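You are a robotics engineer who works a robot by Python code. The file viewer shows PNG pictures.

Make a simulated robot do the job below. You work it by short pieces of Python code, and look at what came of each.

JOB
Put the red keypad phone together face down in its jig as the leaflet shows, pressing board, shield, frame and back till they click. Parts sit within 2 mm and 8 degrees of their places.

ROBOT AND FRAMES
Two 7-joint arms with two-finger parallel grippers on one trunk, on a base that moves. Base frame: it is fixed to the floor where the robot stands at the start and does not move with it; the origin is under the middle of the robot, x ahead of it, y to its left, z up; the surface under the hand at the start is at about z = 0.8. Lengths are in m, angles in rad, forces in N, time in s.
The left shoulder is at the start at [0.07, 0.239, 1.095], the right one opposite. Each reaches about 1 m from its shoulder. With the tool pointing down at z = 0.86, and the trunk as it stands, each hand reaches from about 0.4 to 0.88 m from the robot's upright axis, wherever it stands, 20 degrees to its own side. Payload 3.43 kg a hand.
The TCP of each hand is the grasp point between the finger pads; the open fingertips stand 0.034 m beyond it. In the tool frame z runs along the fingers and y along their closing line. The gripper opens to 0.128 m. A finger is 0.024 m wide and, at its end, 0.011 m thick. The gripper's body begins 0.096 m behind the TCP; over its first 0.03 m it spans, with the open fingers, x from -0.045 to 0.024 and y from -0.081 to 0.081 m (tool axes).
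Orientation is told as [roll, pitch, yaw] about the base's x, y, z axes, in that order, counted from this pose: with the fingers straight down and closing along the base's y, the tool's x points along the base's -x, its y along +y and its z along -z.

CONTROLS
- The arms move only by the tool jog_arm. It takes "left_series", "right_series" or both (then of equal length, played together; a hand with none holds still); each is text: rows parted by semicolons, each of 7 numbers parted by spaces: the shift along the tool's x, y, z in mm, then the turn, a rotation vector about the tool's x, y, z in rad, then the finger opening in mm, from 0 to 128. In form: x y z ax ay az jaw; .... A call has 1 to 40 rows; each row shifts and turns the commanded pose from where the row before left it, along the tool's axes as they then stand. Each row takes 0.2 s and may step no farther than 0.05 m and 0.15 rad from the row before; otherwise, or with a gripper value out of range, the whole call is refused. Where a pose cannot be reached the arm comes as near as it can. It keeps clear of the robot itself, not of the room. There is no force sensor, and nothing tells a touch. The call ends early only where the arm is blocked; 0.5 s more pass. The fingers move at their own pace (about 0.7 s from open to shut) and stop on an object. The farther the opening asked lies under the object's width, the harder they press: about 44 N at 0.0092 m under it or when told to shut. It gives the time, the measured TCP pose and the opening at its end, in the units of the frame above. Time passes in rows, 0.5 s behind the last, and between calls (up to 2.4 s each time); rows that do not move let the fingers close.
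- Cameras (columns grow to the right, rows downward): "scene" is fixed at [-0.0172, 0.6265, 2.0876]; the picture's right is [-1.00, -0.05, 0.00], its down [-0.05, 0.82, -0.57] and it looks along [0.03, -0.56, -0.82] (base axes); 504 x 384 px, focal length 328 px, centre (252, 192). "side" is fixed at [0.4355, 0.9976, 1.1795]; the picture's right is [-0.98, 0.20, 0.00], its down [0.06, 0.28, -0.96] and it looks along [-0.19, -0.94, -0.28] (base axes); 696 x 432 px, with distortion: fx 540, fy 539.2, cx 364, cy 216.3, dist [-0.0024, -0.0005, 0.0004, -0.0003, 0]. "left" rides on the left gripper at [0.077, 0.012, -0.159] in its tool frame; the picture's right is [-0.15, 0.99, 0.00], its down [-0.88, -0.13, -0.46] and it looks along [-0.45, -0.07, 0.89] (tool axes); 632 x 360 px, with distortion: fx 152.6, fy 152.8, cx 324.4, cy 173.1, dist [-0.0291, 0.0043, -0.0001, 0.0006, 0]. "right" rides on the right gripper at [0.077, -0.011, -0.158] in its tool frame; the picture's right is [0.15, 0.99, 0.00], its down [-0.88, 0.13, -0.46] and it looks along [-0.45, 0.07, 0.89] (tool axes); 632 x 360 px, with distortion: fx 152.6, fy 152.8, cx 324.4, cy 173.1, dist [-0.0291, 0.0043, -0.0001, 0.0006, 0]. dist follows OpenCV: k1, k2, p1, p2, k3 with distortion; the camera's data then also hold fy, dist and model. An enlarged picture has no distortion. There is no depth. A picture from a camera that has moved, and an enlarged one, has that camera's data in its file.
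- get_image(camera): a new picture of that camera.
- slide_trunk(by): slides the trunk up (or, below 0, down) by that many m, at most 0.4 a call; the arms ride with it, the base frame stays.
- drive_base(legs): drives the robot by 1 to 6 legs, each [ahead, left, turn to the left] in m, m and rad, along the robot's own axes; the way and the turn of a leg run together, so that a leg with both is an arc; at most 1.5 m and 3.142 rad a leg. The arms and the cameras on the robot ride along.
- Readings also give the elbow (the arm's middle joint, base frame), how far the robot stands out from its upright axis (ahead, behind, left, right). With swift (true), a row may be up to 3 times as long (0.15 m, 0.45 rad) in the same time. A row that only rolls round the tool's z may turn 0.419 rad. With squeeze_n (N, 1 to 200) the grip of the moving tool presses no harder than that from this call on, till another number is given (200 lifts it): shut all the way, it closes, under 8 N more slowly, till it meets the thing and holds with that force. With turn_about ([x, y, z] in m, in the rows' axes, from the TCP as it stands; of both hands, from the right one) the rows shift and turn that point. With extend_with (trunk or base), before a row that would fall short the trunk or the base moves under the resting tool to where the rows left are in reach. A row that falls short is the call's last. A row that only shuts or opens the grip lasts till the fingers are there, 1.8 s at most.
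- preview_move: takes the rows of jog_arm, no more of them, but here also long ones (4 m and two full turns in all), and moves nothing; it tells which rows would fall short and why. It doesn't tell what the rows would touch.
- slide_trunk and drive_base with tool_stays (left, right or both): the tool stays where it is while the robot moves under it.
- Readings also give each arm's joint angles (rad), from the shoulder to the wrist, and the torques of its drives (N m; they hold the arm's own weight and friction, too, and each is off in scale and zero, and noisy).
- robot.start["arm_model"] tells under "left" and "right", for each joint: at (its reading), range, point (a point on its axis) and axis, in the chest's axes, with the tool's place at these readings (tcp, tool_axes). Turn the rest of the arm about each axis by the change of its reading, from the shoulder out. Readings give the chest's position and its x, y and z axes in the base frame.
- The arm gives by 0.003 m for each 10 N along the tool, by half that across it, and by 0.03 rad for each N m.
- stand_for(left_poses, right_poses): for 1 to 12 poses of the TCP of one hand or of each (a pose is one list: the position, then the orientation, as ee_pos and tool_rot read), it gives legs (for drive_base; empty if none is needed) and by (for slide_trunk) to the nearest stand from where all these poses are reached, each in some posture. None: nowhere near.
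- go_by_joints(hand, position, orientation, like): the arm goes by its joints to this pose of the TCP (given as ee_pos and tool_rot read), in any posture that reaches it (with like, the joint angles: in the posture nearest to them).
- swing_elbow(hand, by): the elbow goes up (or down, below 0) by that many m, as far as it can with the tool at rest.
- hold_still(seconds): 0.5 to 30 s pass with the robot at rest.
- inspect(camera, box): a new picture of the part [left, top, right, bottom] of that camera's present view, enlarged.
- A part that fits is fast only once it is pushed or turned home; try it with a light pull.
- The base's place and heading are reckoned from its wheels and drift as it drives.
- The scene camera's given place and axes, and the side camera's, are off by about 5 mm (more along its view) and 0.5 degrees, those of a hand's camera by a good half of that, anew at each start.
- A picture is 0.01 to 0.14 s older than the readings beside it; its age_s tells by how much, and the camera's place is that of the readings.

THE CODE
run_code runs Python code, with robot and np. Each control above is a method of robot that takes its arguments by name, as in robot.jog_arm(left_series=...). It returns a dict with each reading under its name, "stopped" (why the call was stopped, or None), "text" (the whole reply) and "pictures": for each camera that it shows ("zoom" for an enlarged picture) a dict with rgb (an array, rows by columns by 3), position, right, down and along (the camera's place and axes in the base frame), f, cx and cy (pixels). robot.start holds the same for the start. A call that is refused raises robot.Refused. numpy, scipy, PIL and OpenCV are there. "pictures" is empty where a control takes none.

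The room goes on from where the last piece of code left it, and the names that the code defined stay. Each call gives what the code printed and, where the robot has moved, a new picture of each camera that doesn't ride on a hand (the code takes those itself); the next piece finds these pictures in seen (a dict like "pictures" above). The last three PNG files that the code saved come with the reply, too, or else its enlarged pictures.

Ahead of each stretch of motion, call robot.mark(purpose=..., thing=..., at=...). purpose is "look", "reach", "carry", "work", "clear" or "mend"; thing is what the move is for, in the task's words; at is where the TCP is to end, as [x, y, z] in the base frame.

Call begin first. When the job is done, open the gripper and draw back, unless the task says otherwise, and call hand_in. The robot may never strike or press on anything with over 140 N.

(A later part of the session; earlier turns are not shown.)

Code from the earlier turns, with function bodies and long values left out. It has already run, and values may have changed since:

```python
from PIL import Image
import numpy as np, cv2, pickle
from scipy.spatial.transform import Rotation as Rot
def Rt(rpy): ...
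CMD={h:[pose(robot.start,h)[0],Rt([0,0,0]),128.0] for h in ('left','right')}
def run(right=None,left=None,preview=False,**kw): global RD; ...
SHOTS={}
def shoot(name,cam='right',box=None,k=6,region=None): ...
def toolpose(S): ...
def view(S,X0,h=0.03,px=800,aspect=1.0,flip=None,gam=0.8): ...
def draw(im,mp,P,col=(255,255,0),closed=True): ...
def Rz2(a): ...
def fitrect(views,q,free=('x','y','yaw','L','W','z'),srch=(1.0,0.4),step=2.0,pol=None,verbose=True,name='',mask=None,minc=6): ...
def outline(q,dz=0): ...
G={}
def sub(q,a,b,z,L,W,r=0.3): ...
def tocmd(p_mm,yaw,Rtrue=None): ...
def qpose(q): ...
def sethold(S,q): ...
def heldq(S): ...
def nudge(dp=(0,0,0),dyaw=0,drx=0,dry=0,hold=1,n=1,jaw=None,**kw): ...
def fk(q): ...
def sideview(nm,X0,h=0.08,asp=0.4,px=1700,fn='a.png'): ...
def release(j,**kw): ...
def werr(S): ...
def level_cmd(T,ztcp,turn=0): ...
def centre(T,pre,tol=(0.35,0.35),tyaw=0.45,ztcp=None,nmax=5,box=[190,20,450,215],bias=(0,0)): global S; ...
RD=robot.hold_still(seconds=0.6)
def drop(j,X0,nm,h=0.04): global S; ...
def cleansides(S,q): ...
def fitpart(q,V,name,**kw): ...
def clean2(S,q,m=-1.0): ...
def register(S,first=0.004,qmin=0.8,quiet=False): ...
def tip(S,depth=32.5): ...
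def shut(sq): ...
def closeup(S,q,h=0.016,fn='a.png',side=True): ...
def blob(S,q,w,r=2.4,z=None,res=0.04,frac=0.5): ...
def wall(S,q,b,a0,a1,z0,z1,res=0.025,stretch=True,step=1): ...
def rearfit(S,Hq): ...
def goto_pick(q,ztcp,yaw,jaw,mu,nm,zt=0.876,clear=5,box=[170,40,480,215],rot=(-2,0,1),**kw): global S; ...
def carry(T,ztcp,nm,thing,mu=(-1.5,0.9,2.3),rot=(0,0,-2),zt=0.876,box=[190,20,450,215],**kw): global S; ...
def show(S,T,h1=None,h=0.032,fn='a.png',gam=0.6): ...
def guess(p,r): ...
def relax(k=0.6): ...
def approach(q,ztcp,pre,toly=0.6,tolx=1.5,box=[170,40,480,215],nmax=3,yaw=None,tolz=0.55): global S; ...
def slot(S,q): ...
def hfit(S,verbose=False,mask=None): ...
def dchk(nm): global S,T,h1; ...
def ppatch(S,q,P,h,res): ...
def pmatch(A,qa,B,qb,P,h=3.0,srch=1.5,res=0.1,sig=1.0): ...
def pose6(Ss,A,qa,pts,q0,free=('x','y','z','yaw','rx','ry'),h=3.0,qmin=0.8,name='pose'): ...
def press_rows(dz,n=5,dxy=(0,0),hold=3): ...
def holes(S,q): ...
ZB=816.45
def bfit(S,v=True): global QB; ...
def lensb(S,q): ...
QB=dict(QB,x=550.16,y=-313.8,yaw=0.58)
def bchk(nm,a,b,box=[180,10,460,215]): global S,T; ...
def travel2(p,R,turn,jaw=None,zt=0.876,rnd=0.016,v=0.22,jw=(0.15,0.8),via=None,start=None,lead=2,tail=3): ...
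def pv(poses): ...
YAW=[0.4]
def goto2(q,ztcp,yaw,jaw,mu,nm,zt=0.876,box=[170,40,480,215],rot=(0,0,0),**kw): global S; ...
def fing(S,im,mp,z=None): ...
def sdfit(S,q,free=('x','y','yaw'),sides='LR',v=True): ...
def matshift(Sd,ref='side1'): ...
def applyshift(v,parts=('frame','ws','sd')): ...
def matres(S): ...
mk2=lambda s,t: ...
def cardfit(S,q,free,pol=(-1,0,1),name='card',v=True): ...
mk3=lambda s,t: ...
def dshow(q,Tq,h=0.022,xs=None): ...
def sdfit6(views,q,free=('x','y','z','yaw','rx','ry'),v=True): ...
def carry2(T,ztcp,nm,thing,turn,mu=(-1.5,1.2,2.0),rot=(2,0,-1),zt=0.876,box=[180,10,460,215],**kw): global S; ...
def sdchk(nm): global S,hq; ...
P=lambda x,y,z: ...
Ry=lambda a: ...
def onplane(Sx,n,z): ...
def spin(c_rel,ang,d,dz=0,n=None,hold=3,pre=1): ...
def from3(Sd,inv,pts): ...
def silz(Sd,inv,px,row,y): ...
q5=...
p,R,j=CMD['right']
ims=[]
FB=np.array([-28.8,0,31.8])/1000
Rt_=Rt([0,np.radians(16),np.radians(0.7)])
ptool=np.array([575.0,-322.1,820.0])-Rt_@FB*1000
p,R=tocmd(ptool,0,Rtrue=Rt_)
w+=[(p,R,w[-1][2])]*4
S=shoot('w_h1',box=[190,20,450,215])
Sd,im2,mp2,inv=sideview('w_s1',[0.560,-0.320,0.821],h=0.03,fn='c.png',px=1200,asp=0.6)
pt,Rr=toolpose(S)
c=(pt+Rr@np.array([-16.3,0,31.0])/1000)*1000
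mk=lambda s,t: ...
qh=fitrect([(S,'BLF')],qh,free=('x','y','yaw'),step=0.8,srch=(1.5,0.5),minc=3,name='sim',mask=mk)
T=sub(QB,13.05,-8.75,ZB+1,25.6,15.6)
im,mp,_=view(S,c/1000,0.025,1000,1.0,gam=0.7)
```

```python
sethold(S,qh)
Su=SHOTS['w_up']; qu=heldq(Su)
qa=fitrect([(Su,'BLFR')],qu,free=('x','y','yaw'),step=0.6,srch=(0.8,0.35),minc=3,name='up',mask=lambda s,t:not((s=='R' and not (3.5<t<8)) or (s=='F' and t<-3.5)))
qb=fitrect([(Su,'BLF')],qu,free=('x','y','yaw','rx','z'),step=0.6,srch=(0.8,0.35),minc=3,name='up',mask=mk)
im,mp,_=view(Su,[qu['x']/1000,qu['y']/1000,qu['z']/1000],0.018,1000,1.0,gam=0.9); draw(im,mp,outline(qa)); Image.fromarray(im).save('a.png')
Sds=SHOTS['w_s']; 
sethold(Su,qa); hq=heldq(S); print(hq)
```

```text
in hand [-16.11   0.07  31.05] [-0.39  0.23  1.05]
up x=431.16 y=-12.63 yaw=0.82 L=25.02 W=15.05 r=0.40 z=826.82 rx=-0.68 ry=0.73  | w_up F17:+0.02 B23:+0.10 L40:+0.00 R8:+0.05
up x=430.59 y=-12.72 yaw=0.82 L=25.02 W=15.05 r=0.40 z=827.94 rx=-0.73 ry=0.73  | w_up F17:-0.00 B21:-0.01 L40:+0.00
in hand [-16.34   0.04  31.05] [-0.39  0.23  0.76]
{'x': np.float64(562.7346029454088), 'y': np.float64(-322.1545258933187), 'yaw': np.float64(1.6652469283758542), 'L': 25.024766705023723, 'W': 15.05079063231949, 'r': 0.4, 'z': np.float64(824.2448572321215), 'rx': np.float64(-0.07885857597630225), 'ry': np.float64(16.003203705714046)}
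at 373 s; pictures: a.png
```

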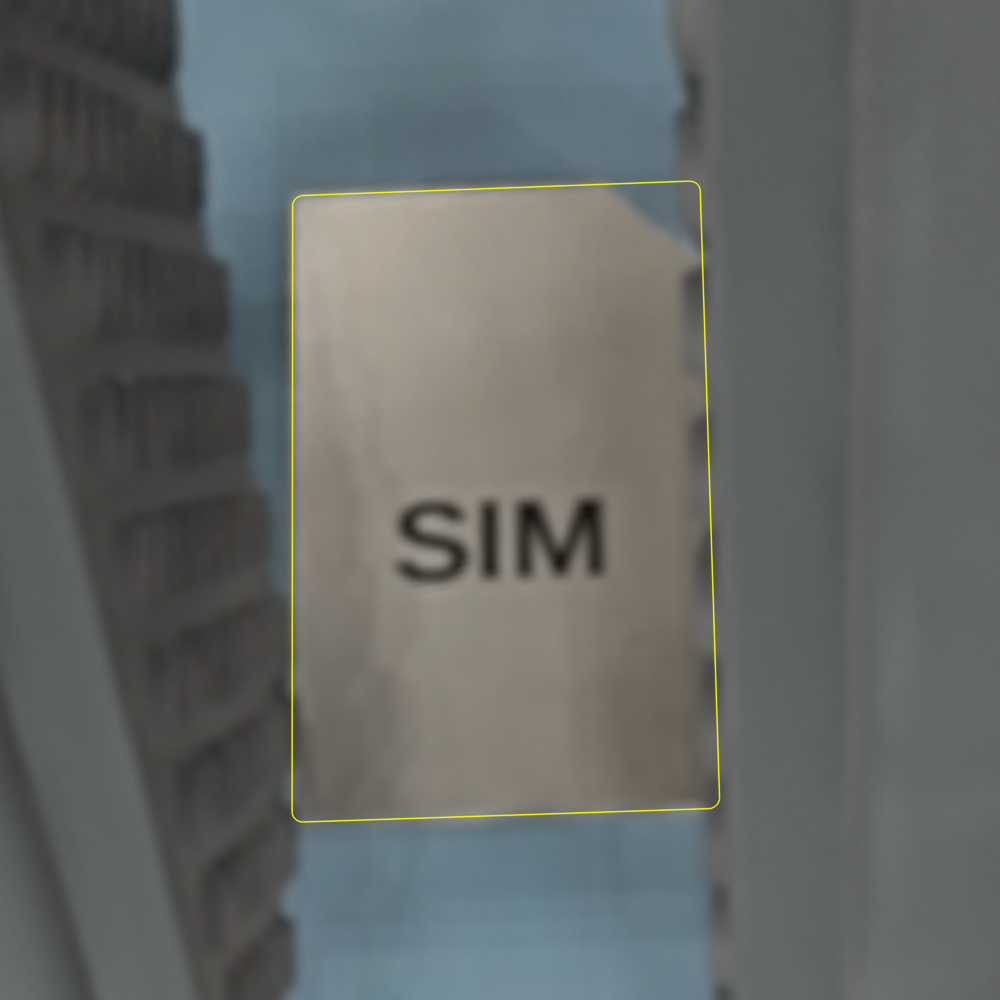

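```python
def wchk(nm):
    global S,hq,T
    S=shoot(nm,box=[190,20,450,215]); register(S,0.003); bfit(S); T=sub(QB,13.05,-8.75,ZB+1,25.6,15.6)
    hq=heldq(S); c,Rp=qpose(hq); f=(c+Rp@np.array([12.5,0,-0.85])/1000)*1000; r=(c+Rp@np.array([-12.5,0,-0.85])/1000)*1000
    Q=Rz2(-np.radians(T['yaw'])); f2=Q@(f-[T['x'],T['y'],0]); r2=Q@(r-[T['x'],T['y'],0])
    pt,Rr=toolpose(S); low=(pt+Rr@np.array([-9.5,0,31.9])/1000)[2]*1000-3
    print('front gap %.2f y %.2f z %.2f | rear y %.2f | finger low %.2f'%(12.8-f2[0],f2[1],f[2],r2[1],low))
    im,mp,_=view(S,c,0.025,800,1.0,gam=0.7); draw(im,mp,outline(hq)); draw(im,mp,outline(T),(0,255,255)); Image.fromarray(im).save('a.png')
nudge((0.2,0.0,-2.9),dyaw=-0.9,n=2,hold=3); wchk('w_h2')
```

```text
t=374.0 n=5 cmd [ 557.78 -324.23  854.41] read-cmd [-0.78  1.63  0.79] rot [ 1.  -0.3 -1.2] open 14.8 stopped None
w_h2 n 25 median 0.051 bad ['rng'] edges {'jig': (29, 0.06)}
w_h2 tool [ 555.99 -322.43  855.43] rpy deg [ 0.07 15.91 -0.2 ] err [-1.8   1.81  1.02] [ 3.2 -3.7 -2.3]
   board 12 rms 0.086 x=549.39 y=-313.67 z=816.45 yaw=0.77 rx=0.00 ry=0.00
front gap 0.39 y -0.16 z 816.79 | rear y -0.09 | finger low 819.14
at 374 s; pictures: scene, side, a.png
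```

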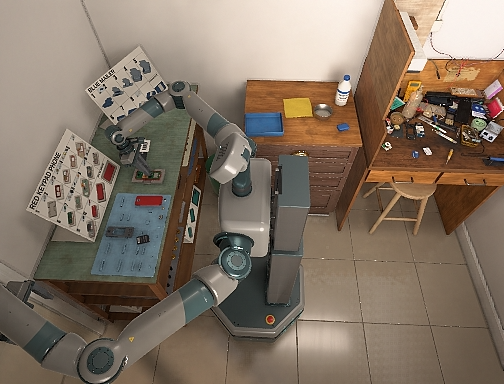

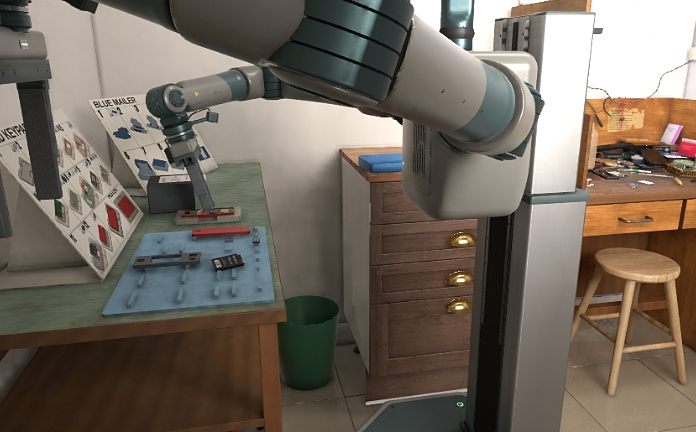

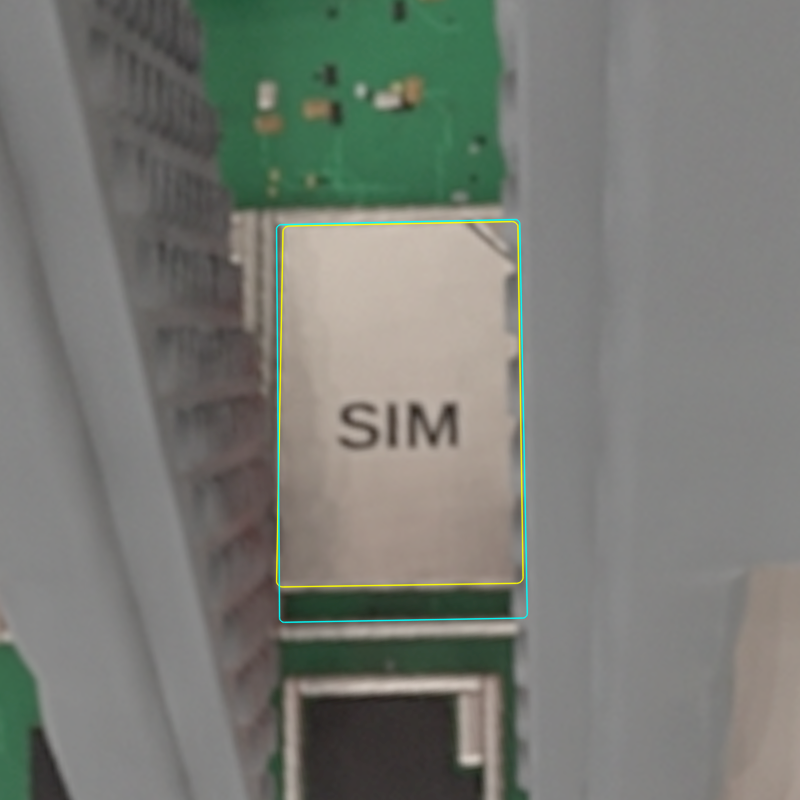

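```python
robot.mark(purpose='clear',thing='white SIM',at=[0.556,-0.3224,0.8554])
release(20.0)
S=shoot('w_rel',box=[190,20,450,215]); register(S,0.002); bfit(S); T=sub(QB,13.05,-8.75,ZB+1,25.6,15.6)
im,mp,inv=view(S,[0.560,-0.3222,0.817],0.022,1000,1.0,gam=0.9); Image.fromarray(im).save('a.png')
sideview('sd',[0.560,-0.320,0.819],h=0.03,fn='b.png',px=1200,asp=0.5)
```

```text
t=375.2 n=1 cmd [ 557.78 -324.23  854.41] read-cmd [-0.78  1.83  0.89] rot [ 1.   1.7 -1.2] open 18.4 stopped None
w_rel n 25 median 0.049 bad ['rng'] edges {'jig': (27, 0.06)}
w_rel tool [ 555.94 -322.24  855.49] rpy deg [ 0.06 16.   -0.2 ] err [-1.84  1.99  1.09] [ 2.9 -2.1 -2.2]
   board 12 rms 0.085 x=549.38 y=-314.21 z=816.45 yaw=0.73 rx=0.00 ry=0.00
at 375 s; pictures: scene, side, a.png, b.png
```

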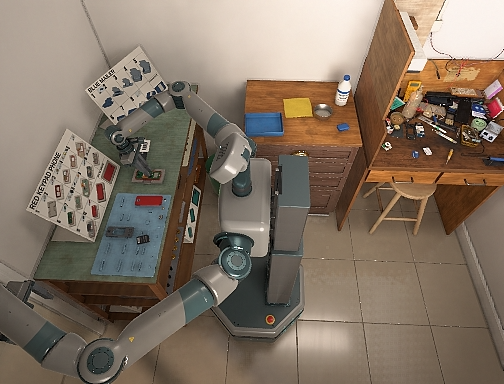

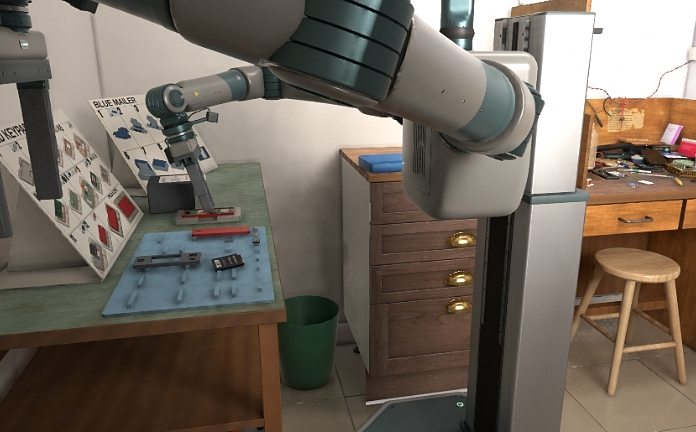

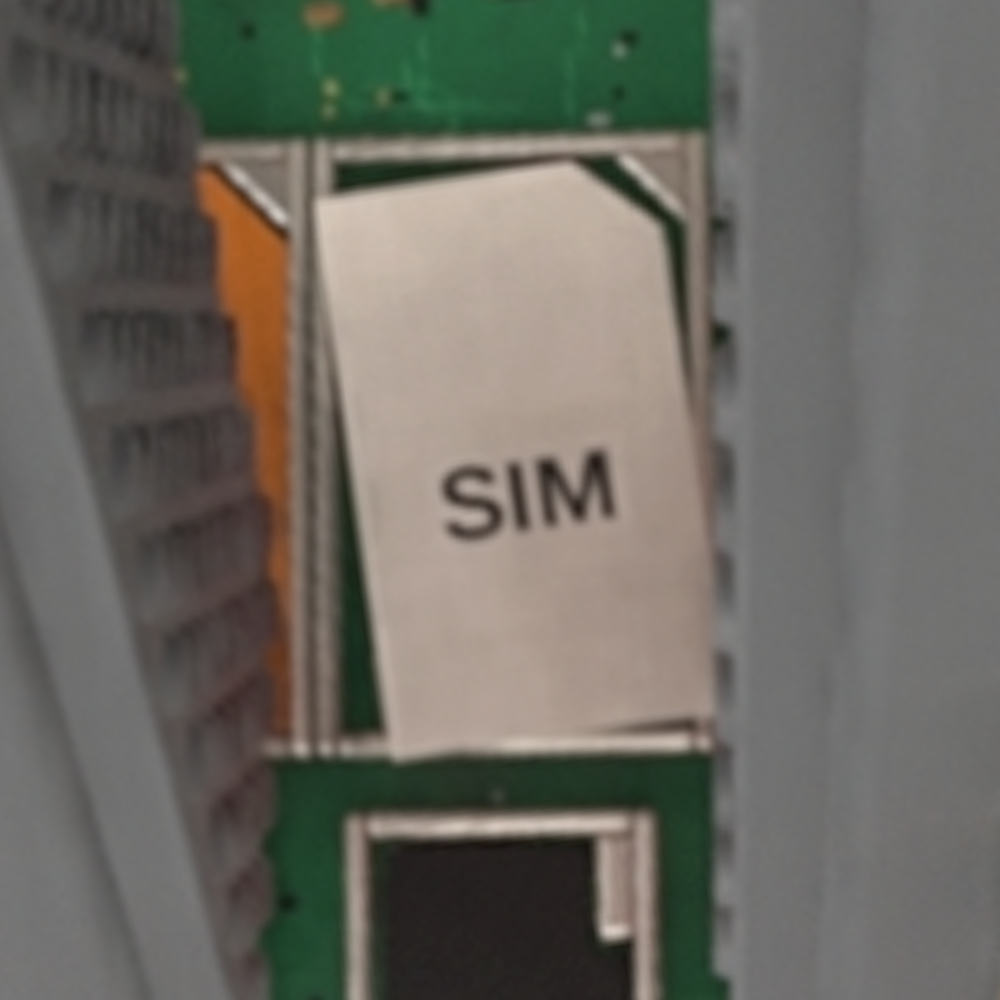

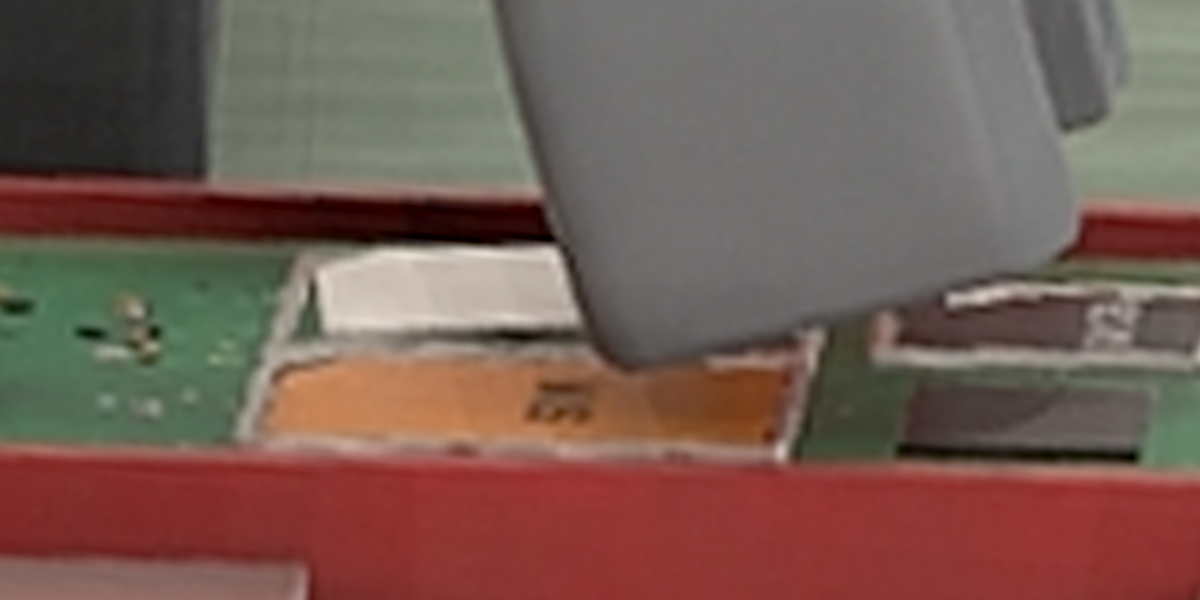

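```python
q0=dict(G['ws'],x=562.0,y=-323.2,yaw=7.5,z=818.3)
qw=fitrect([(S,'BLFR')],q0,free=('x','y','yaw'),step=0.6,srch=(1.2,0.35),minc=5,name='sim',mask=lambda s,t:not((s=='R' and not (2<t<8)) or (s=='F' and t<-3.5)))
print(T); print(qw['x']-T['x'],qw['y']-T['y'],qw['yaw']-T['yaw'])
im,mp,inv=view(S,[0.560,-0.3222,0.817],0.022,1000,1.0,gam=0.9); draw(im,mp,outline(qw)); draw(im,mp,outline(T),(0,255,255)); Image.fromarray(im).save('a.png')
```

```text
sim x=561.97 y=-323.19 yaw=7.79 L=25.02 W=15.05 r=0.40 z=818.30  | w_rel F17:+0.04 B16:+0.13 L40:+0.00 R11:-0.01
{'x': np.float64(562.5407099058999), 'y': np.float64(-322.7982622315036), 'yaw': 0.7260272984497427, 'z': 817.45, 'L': 25.6, 'W': 15.6, 'r': 0.3}
-0.567023744870994 -0.3889165964863537 7.062118056980798
at 375 s; pictures: a.png
```

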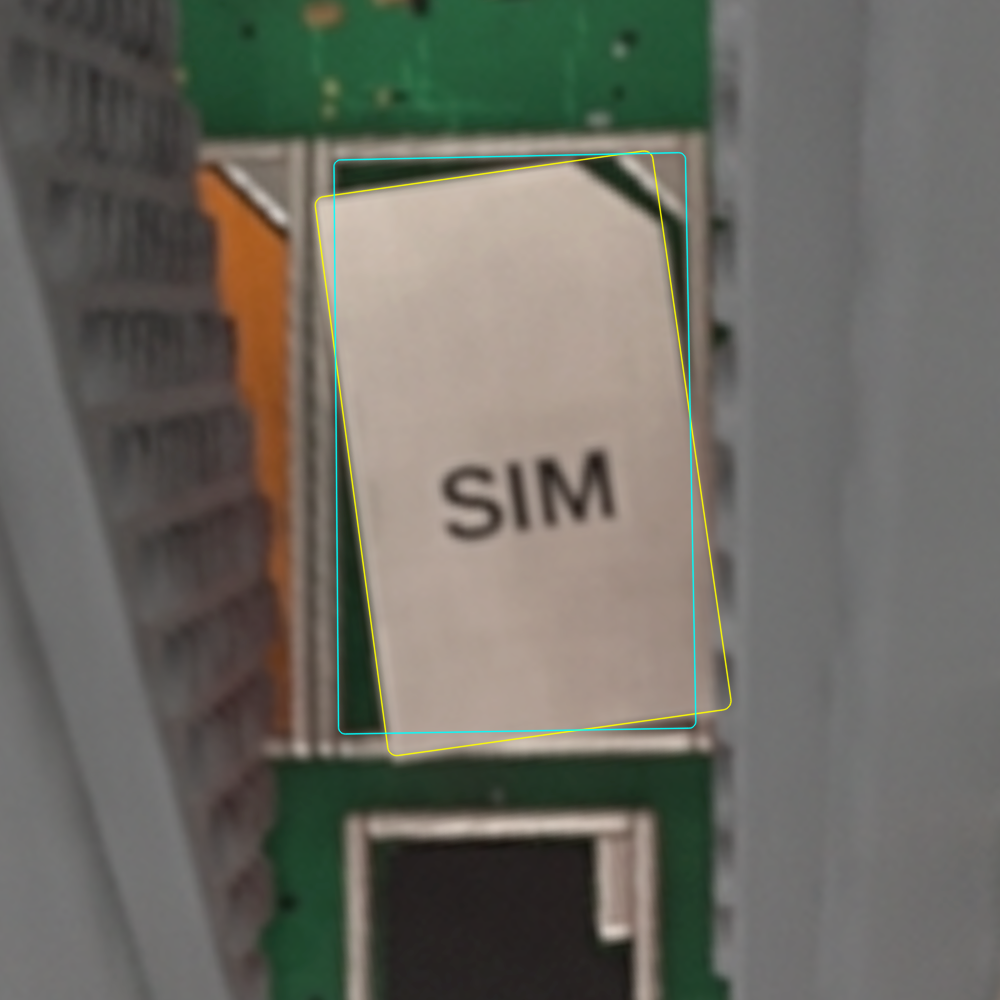

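```python
robot.mark(purpose='work',thing='white SIM',at=[0.566,-0.3227,0.8526])
p0,R0,j=CMD['right']; guess((-1.8,2.0,1.2),(3,-2,-2)); p1,R1=tocmd([565.8,-322.7,855.6],5.0)
rv=Rot.from_matrix(R1@R0.T).as_rotvec(); w=[]
for x,dz in ((0.2,1.2),(0.55,1.5),(0.88,1.0),(1,0)):
    w.append((p0+(p1-p0)*x+[0,0,dz/1000],Rot.from_rotvec(rv*x).as_matrix()@R0,0))
pd=np.array([p1[0],p1[1],0.8508])
w+=[((p1+pd)/2,R1,0)]+[(pd,R1,0)]*4
run(right=w,squeeze_n=5); YAW[0]=5.0
def wdrag(nm,q0):
    global S,T,qw
    S=shoot(nm,box=[190,20,450,215]); register(S,0.003); bfit(S); T=sub(QB,13.05,-8.75,ZB+1,25.6,15.6)
    qw=fitrect([(S,'BLR')],q0,free=('x','y','yaw'),step=0.4,srch=(0.9,0.35),minc=5,name='sim',mask=lambda s,t:(s=='B' and abs(t)<6.8) or (s!='B' and t<-9.5))
    print('off %.2f %.2f %.2f'%(qw['x']-T['x'],qw['y']-T['y'],qw['yaw']-T['yaw']),'tip',tip(S,34.9)[0].round(2))
    im,mp,inv=view(S,[0.555,-0.3222,0.817],0.018,1000,0.8,gam=0.9); raw=im.copy(); draw(im,mp,outline(qw)); draw(im,mp,outline(T),(0,255,255)); Image.fromarray(np.hstack([raw[:,150:850],im[:,150:850]])).save('a.png')
wdrag('w_e0',qw)
```

```text
t=377.1 n=9 cmd [ 567.6 -324.7  850.8] read-cmd [-1.7  3.4  2.1] rot [-1.5  3.6 -0.3] open 0.0 stopped None
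w_e0 n 22 median 0.064 bad [] edges {'jig': (42, 0.03), 'rd2': (3, 0.27)}
w_e0 tool [ 565.54 -322.48  853.23] rpy deg [-0.08  0.1   5.15] err [-2.06  2.22  2.43] [ 1.5 -0.3  0.6]
   board 7 rms 0.061 x=549.60 y=-314.14 z=816.45 yaw=0.61 rx=0.00 ry=0.00
sim x=561.96 y=-322.98 yaw=7.96 L=25.02 W=15.05 r=0.40 z=818.30  | w_e0 B27:+0.01 L6:-0.04 R6:-0.00
off -0.78 -0.22 7.35 tip [ 565.48 -322.53  818.33]
at 377 s; pictures: scene, side, a.png
```

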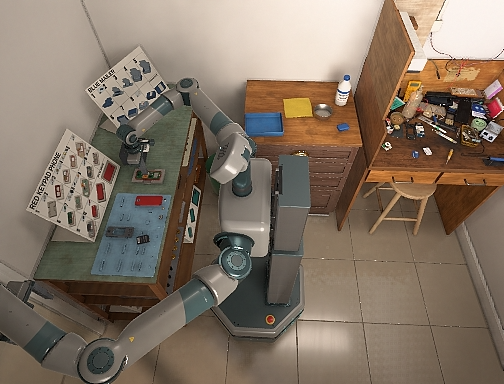

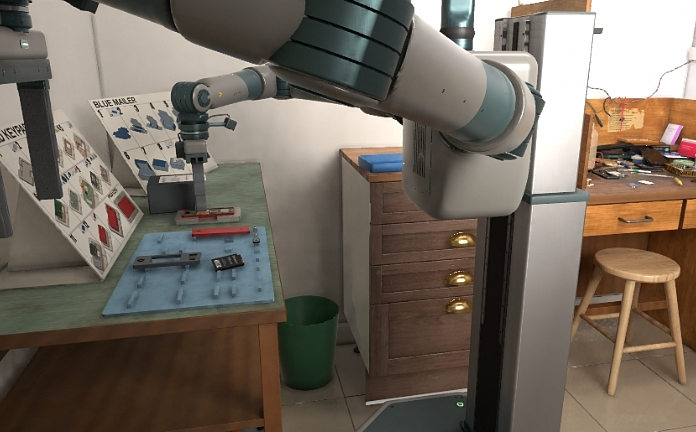

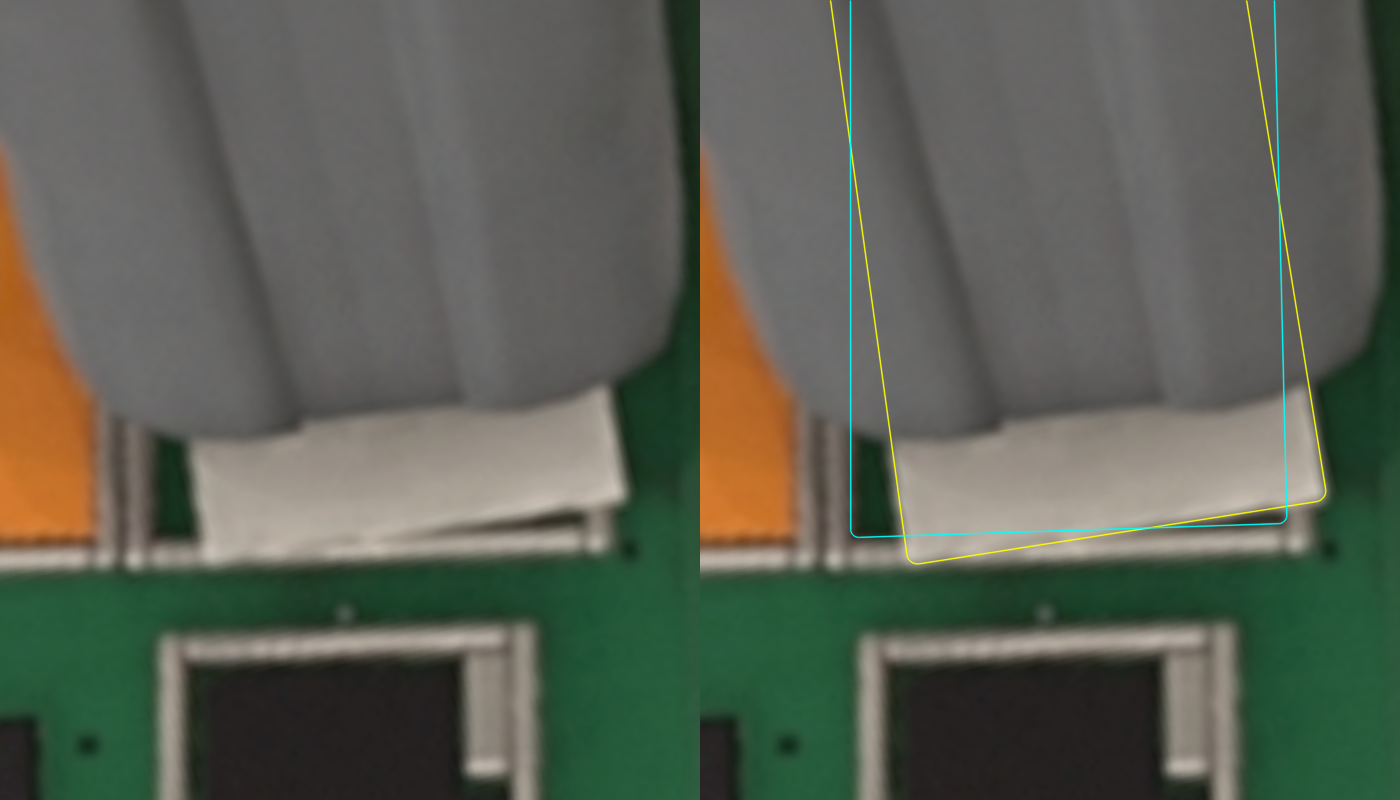

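```python
spin((-3.5,-0.45),-7.6,(1.1,0.25),n=3,hold=3)
wdrag('w_e1',dict(qw,x=562.7,y=-322.8,yaw=1.5))
```

```text
t=378.4 n=6 cmd [ 568.73 -324.92  850.8 ] read-cmd [-2.53  1.92  2.  ] rot [-1.1  2.8  4.4] open 0.0 stopped None
w_e1 n 23 median 0.068 bad [] edges {'jig': (41, 0.02), 'rb': (2, 0.2)}
w_e1 tool [ 566.29 -322.46  852.95] rpy deg [-0.06  0.16 -2.17] err [-2.44  2.46  2.15] [1.9 0.4 5.5]
   board 7 rms 0.060 x=549.78 y=-314.18 z=816.45 yaw=0.49 rx=0.00 ry=0.00
sim x=562.56 y=-322.47 yaw=0.54 L=25.02 W=15.05 r=0.40 z=818.30  | w_e1 B35:+0.00 L6:+0.02 R6:+0.01
off -0.34 0.35 0.06 tip [ 566.19 -322.49  818.05]
at 378 s; pictures: scene, side, a.png
```

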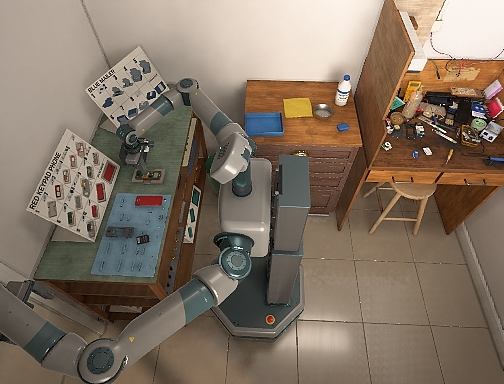

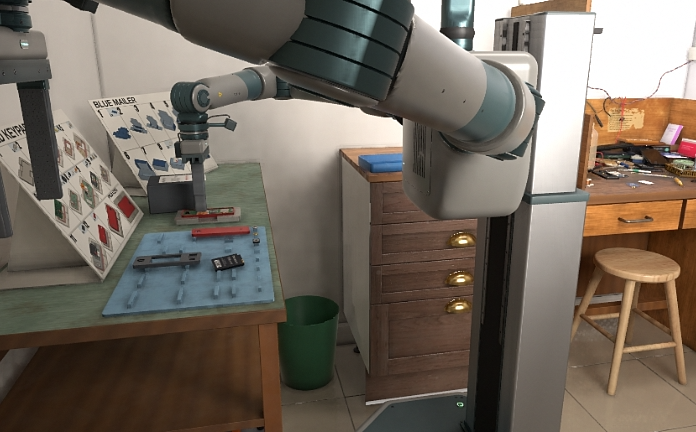

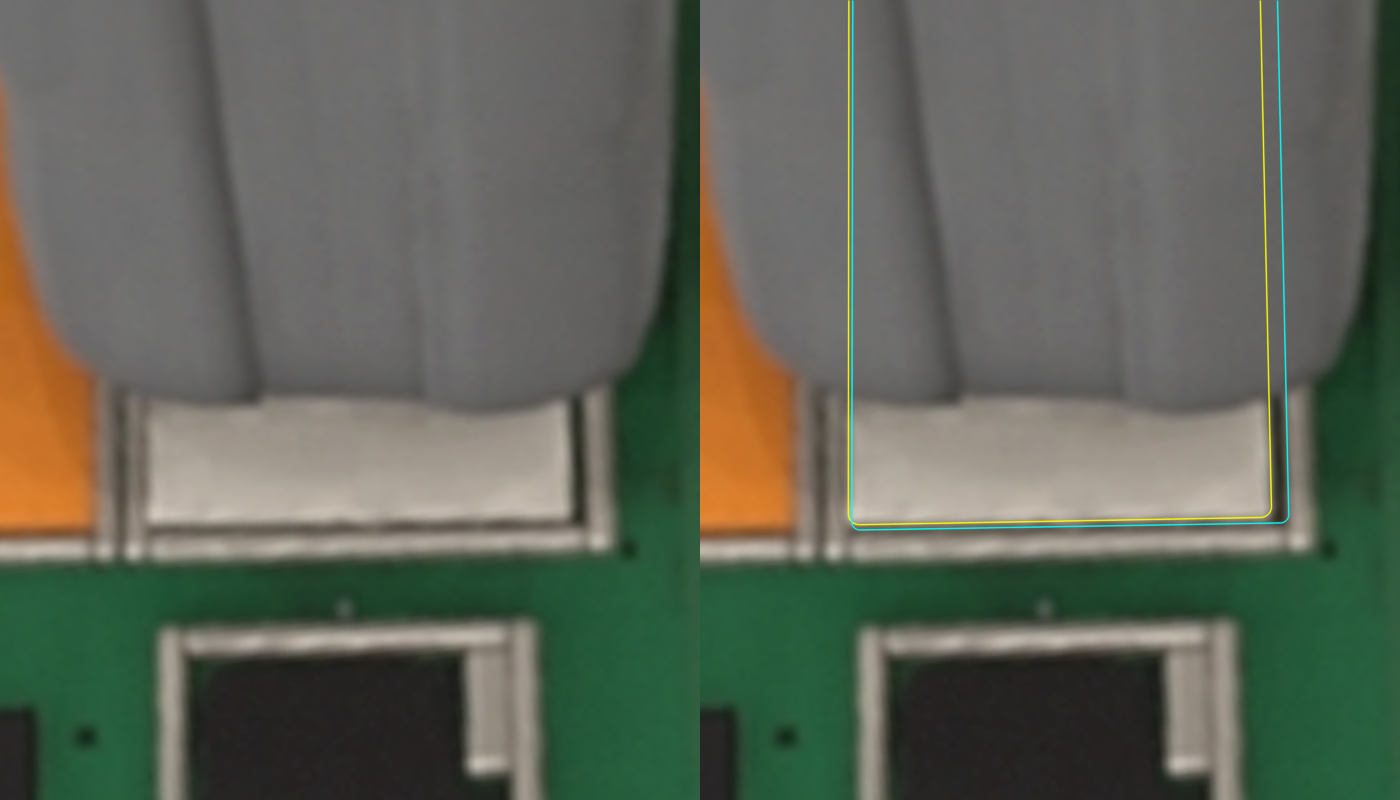

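```python
sideview('sd',[0.558,-0.320,0.818],h=0.02,fn='b.png',px=1400,asp=0.45)
qs=fitrect([(S,'BLR')],dict(qw,z=817.3,x=563.0),free=('x','y','yaw'),step=0.4,srch=(0.5,0.35),minc=5,name='sim',mask=lambda s,t:(s=='B' and abs(t)<6.8) or (s!='B' and t<-9.5))
print(qs['x']-T['x'],qs['y']-T['y'])
```

```text
sim x=562.86 y=-322.45 yaw=0.66 L=25.02 W=15.05 r=0.40 z=817.30  | w_e1 B35:+0.00 L6:+0.05 R6:+0.02
-0.03997280147245874 0.3741914601348526
at 378 s; pictures: b.png
```

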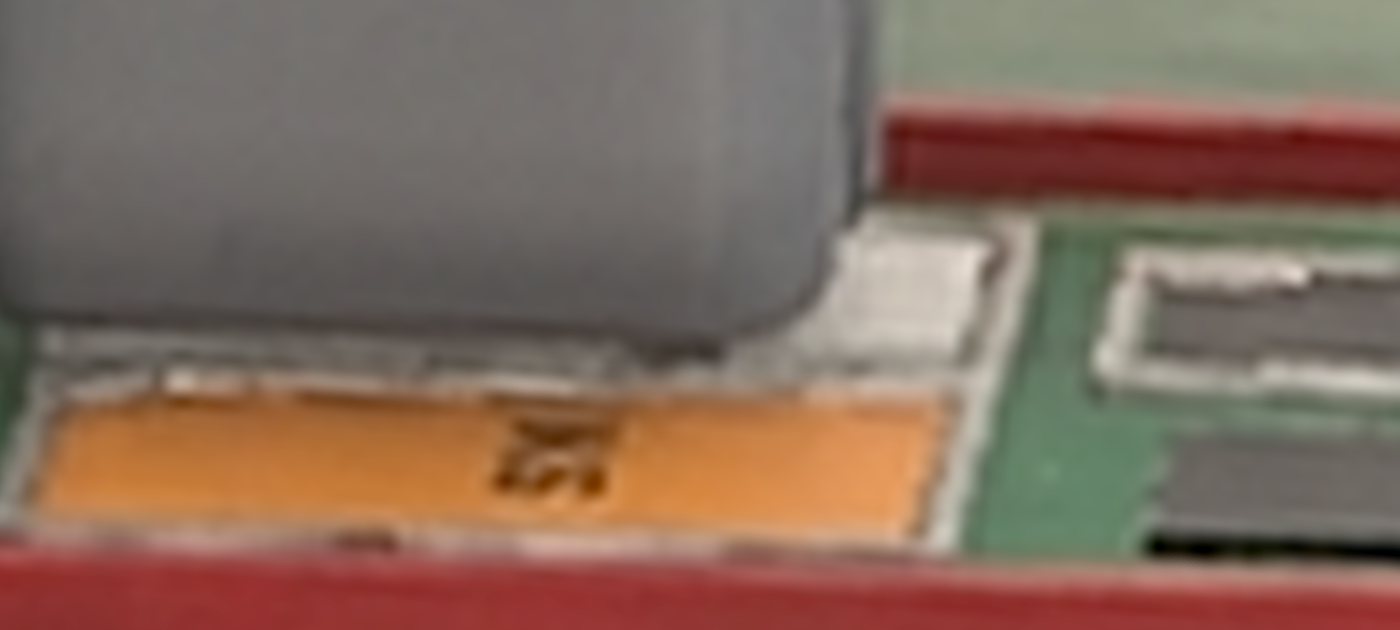

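```python
qf=G['frame']
robot.mark(purpose='reach',thing='frame',at=[qf['x']/1000,qf['y']/1000,0.8493])
goto2(qf,855.5,0.5,57.0,(-1.4,1.6,1.5),'f_hov',zt=0.874,rnd=0.014,box=[170,20,480,215])
Sd,im2,mp2,inv=sideview('f_s',[0.602,0,0.816],h=0.075,fn='c.png',px=1500,asp=0.35)
print(cleansides(S,qf))
qf2=fitrect([(S,'FLR')],qf,free=('x','y','yaw'),name='frame'); qf3=fitrect([(S,'FBLR')],qf2,free=('x','y','yaw','L','W'),name='frame')
im,mp,_=view(S,[0.600,0,0.818],0.07,1100,1.2,gam=0.7); draw(im,mp,outline(qf2)); Image.fromarray(im).save('a.png')
sideview('sd',[0.549,-0.314,0.817],h=0.07,fn='b.png',px=1700,asp=0.3)
```

```text
t=382.2 n=15 cmd [603.59  -2.33 854.  ] read-cmd [-3.79  1.73  0.9 ] rot [-1.   3.  -1.7] open 57.4 stopped None
f_hov n 8 median 0.073 bad [] edges {'mat': (3, 0.06)}
f_hov tool [602.69  -0.14 855.28] rpy deg [-0.4   0.4   0.87] err [-0.91  2.19  1.28] [-7.   7.   6.5]
FLR
frame x=601.84 y=-1.10 yaw=1.02 L=117.31 W=47.47 z=818.24 r=5.00  | f_hov F19:-0.00 L54:-0.02 R54:-0.21
frame x=601.81 y=-1.01 yaw=1.04 L=117.37 W=47.22 z=818.24 r=5.00  | f_hov F19:+0.00 B14:+0.00 L53:+0.00 R49:-0.01
at 382 s; pictures: scene, side, c.png, a.png, b.png
```

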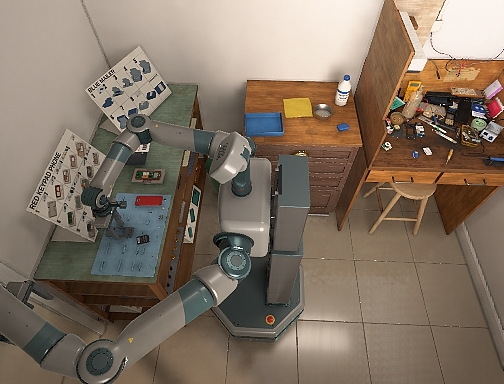

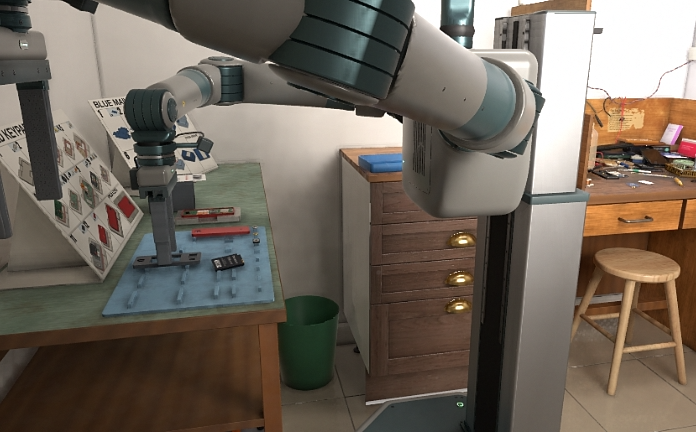

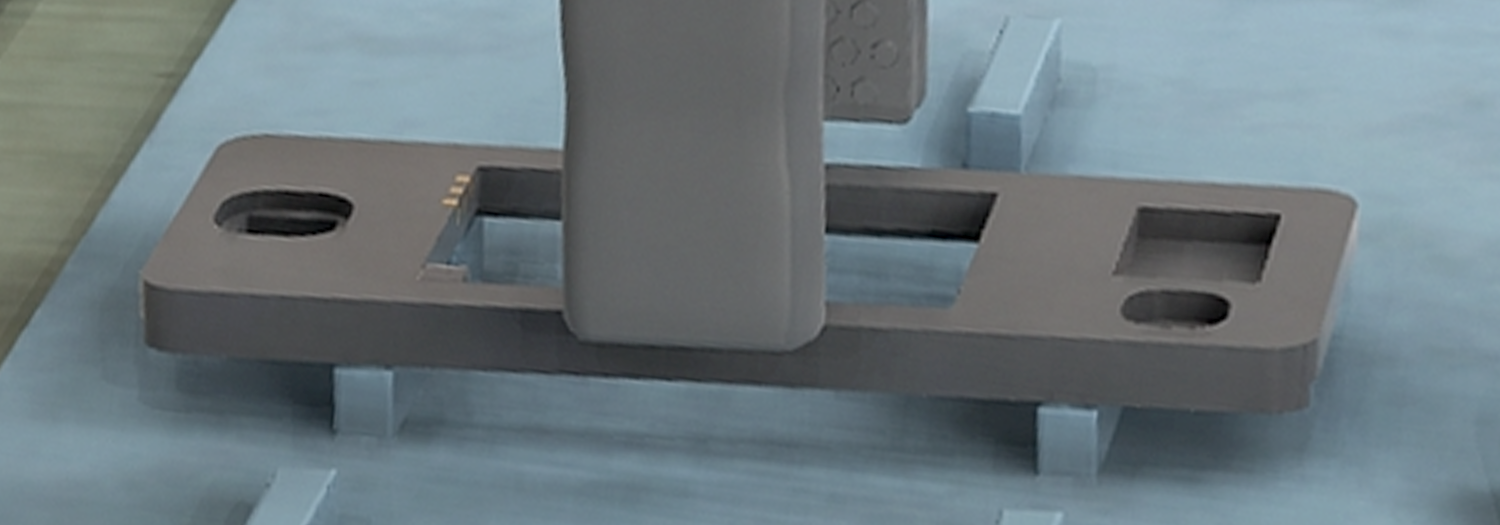

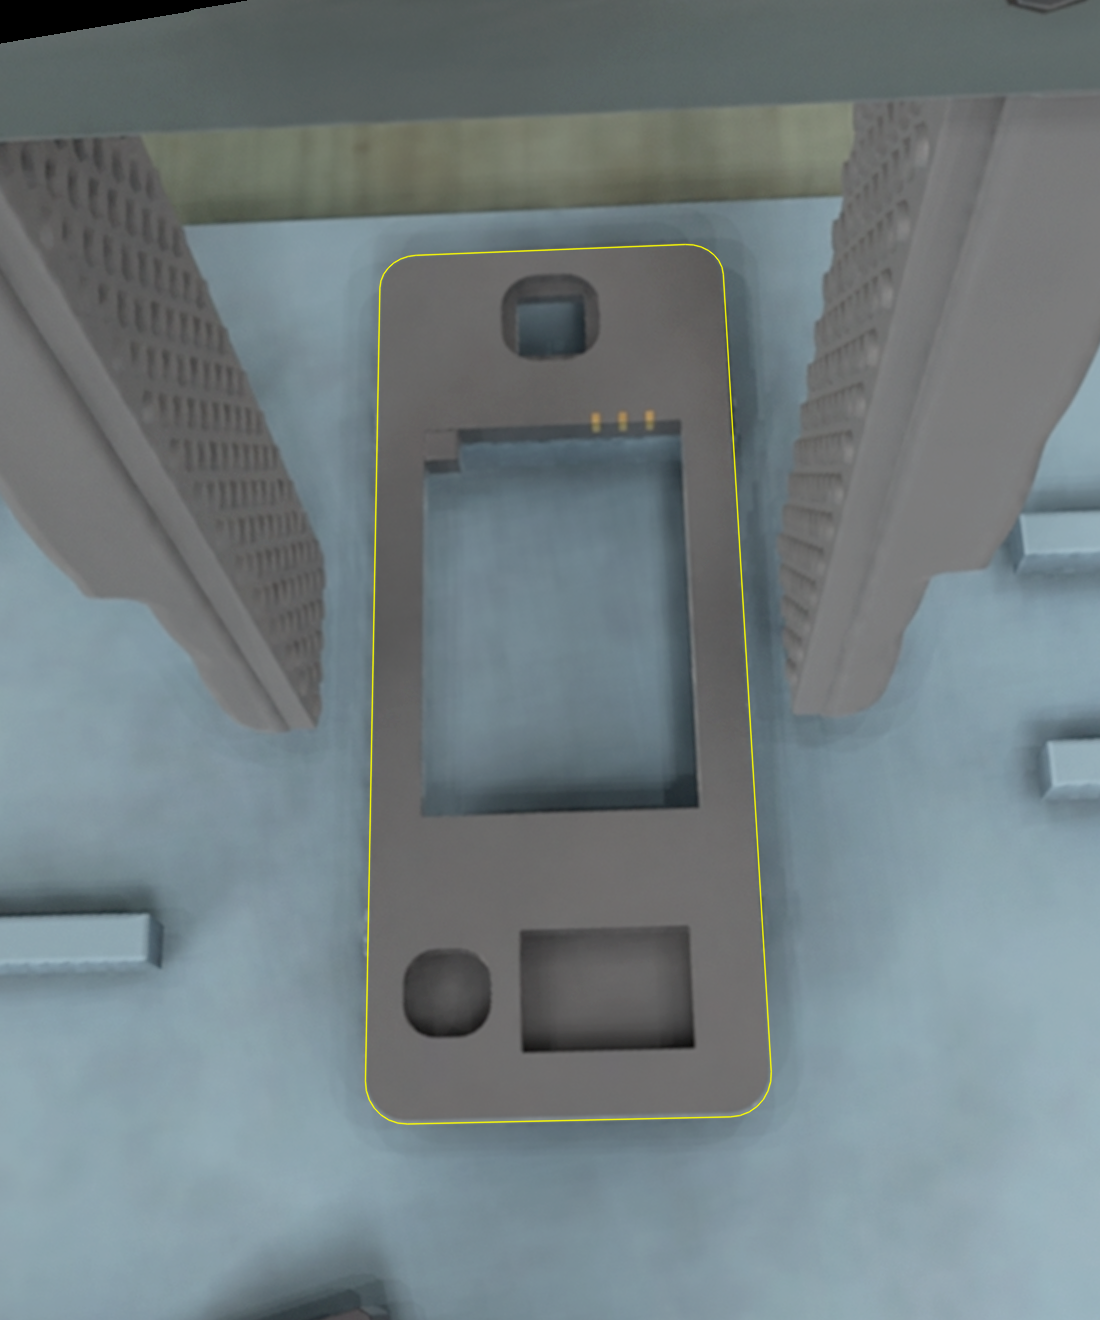

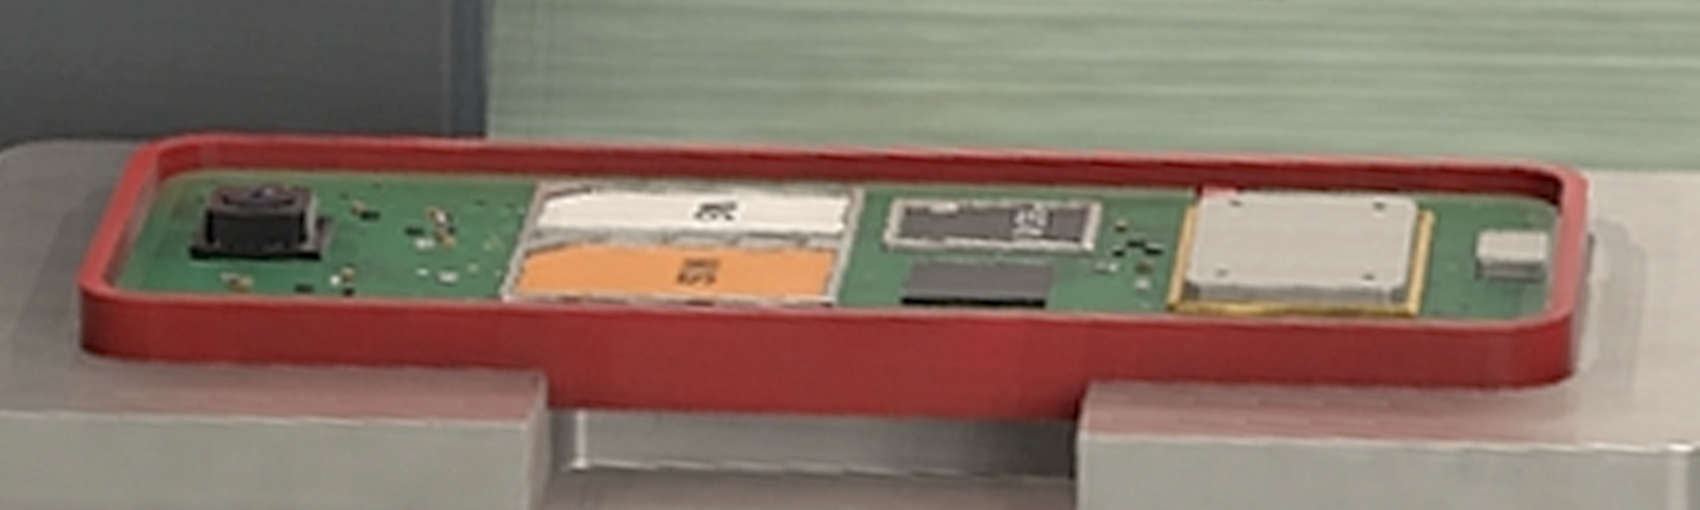

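```python
print(silz(Sd,inv,680,350,38.0))
c,z=tip(S); print(c,z)
nudge((qf2['x']-c[0]+0.2,qf2['y']-c[1]+0.3,849.3-z),n=3,hold=3)
S=shoot('f_a0',box=[170,20,480,215]); register(S,0.003); print(tip(S,34.9))
qf2=fitrect([(S,'FLR')],qf2,free=('x','y','yaw'),name='frame'); qf3=fitrect([(S,'FBLR')],qf2,free=('x','y','yaw','L','W'),name='frame')
Sd,im2,mp2,inv=sideview('f_s',[0.602,0.025,0.815],h=0.03,fn='c.png',px=1200,asp=0.5)
```

```text
[602.5093  38.     820.482 ]
[602.4612  -0.3698 822.7813] 855.2796826696693
t=383.5 n=6 cmd [603.17  -2.76 848.02] read-cmd [-1.87  2.36  2.58] rot [-1.   3.  -1.7] open 57.4 stopped None
f_a0 n 7 median 0.082 bad [] edges {'mat': (9, 0.09)}
f_a0 tool [602.79  -0.87 850.27] rpy deg [-0.14  0.3   0.86] err [-0.39  1.89  2.25] [-2.6  5.1  6.4]
(array([602.6066,  -0.9564, 815.3686]), np.float64(850.2680699488807))
frame x=601.86 y=-1.11 yaw=1.01 L=117.31 W=47.47 z=818.24 r=5.00  | f_a0 F17:-0.01 L54:-0.03 R53:-0.17
frame x=601.80 y=-1.04 yaw=1.03 L=117.41 W=47.27 z=818.24 r=5.00  | f_a0 F17:-0.01 B15:-0.00 L54:+0.01 R49:+0.00
at 384 s; pictures: scene, side, c.png
```

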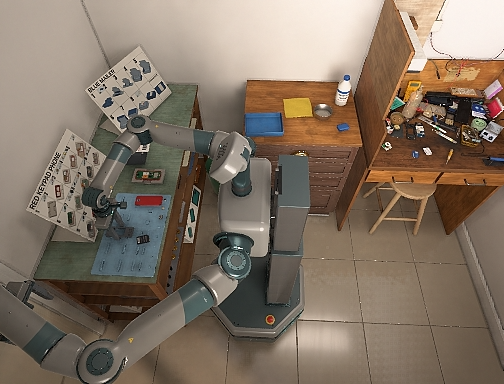

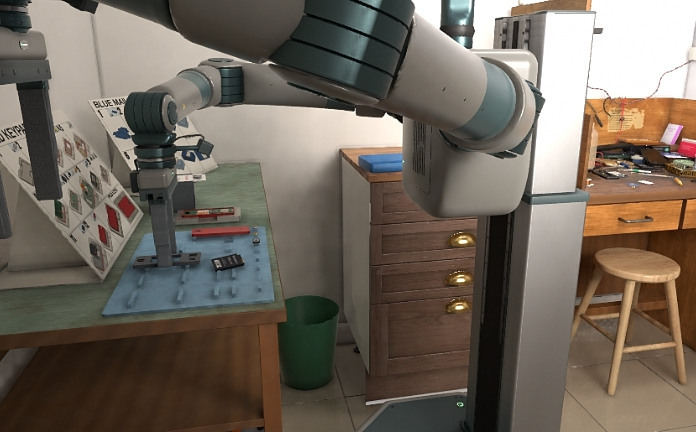

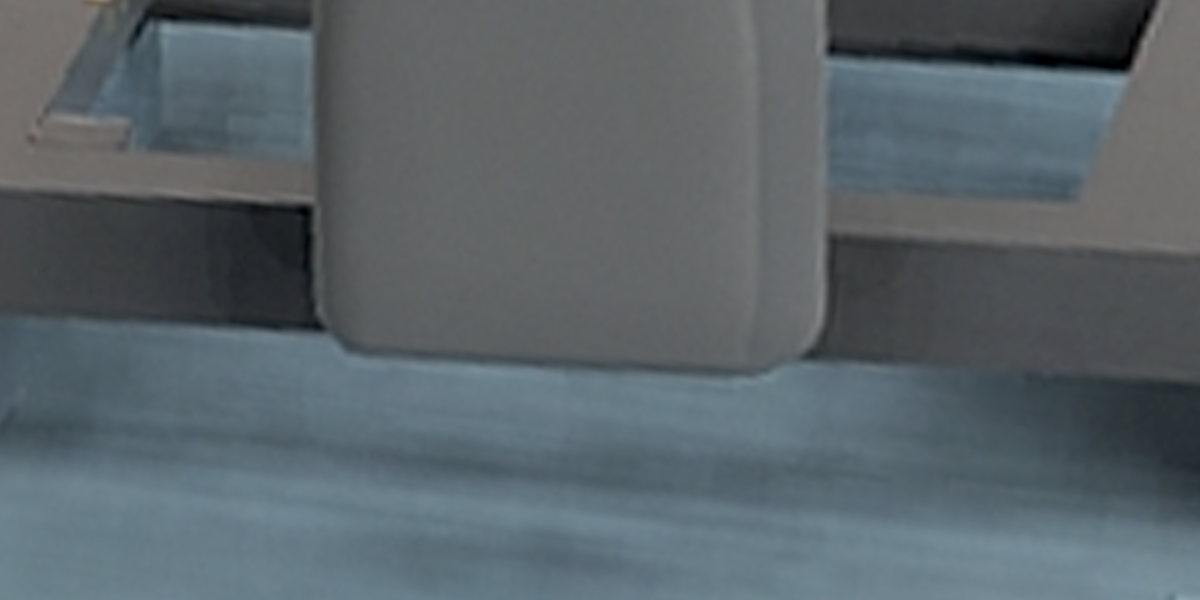

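```python
print(silz(Sd,inv,560,365,37.2),silz(Sd,inv,560,220,22.8))
p,R,j=CMD['right']; p=p+[0,0,-0.0007]
run(right=[(p,R,57),(p,R,0)],squeeze_n=25)
S=shoot('f_grip',box=[170,20,480,215]); register(S,0.003); print(tip(S,34.9))
qg=fitrect([(S,'FLR')],qf2,free=('x','y','yaw'),name='frame',mask=lambda s,t: s=='F' or t<-16 or t>45)
Sd,im2,mp2,inv=sideview('f_s2',[0.602,0,0.816],h=0.075,fn='c.png',px=1500,asp=0.35)
draw(im2,mp2,outline(qg)); Image.fromarray(im2).save('c.png')
im,mp,_=view(S,[0.600,0,0.818],0.07,900,1.2,gam=0.7); draw(im,mp,outline(qg)); Image.fromarray(im).save('a.png')
```

```text
[601.9171  37.2    816.0281] [604.4083  22.8    818.3174]
t=384.7 n=2 cmd [603.17  -2.76 847.32] read-cmd [-2.07  1.76  1.18] rot [1.  2.  0.3] open 46.7 stopped None
f_grip n 8 median 0.065 bad ['fc'] edges {'mat': (1, 0.24)}
f_grip tool [603.    -0.1  849.15] rpy deg [-0.55  0.5   0.94] err [-0.18  2.66  1.83] [-9.7  8.6  7.7]
(array([602.6961,  -0.4378, 814.2547]), np.float64(849.1517137557596))
frame x=601.73 y=-0.64 yaw=0.69 L=117.31 W=47.47 z=818.24 r=5.00  | f_grip F18:+0.00 L23:-0.02 R19:-0.05
at 385 s; pictures: scene, side, c.png, a.png
```

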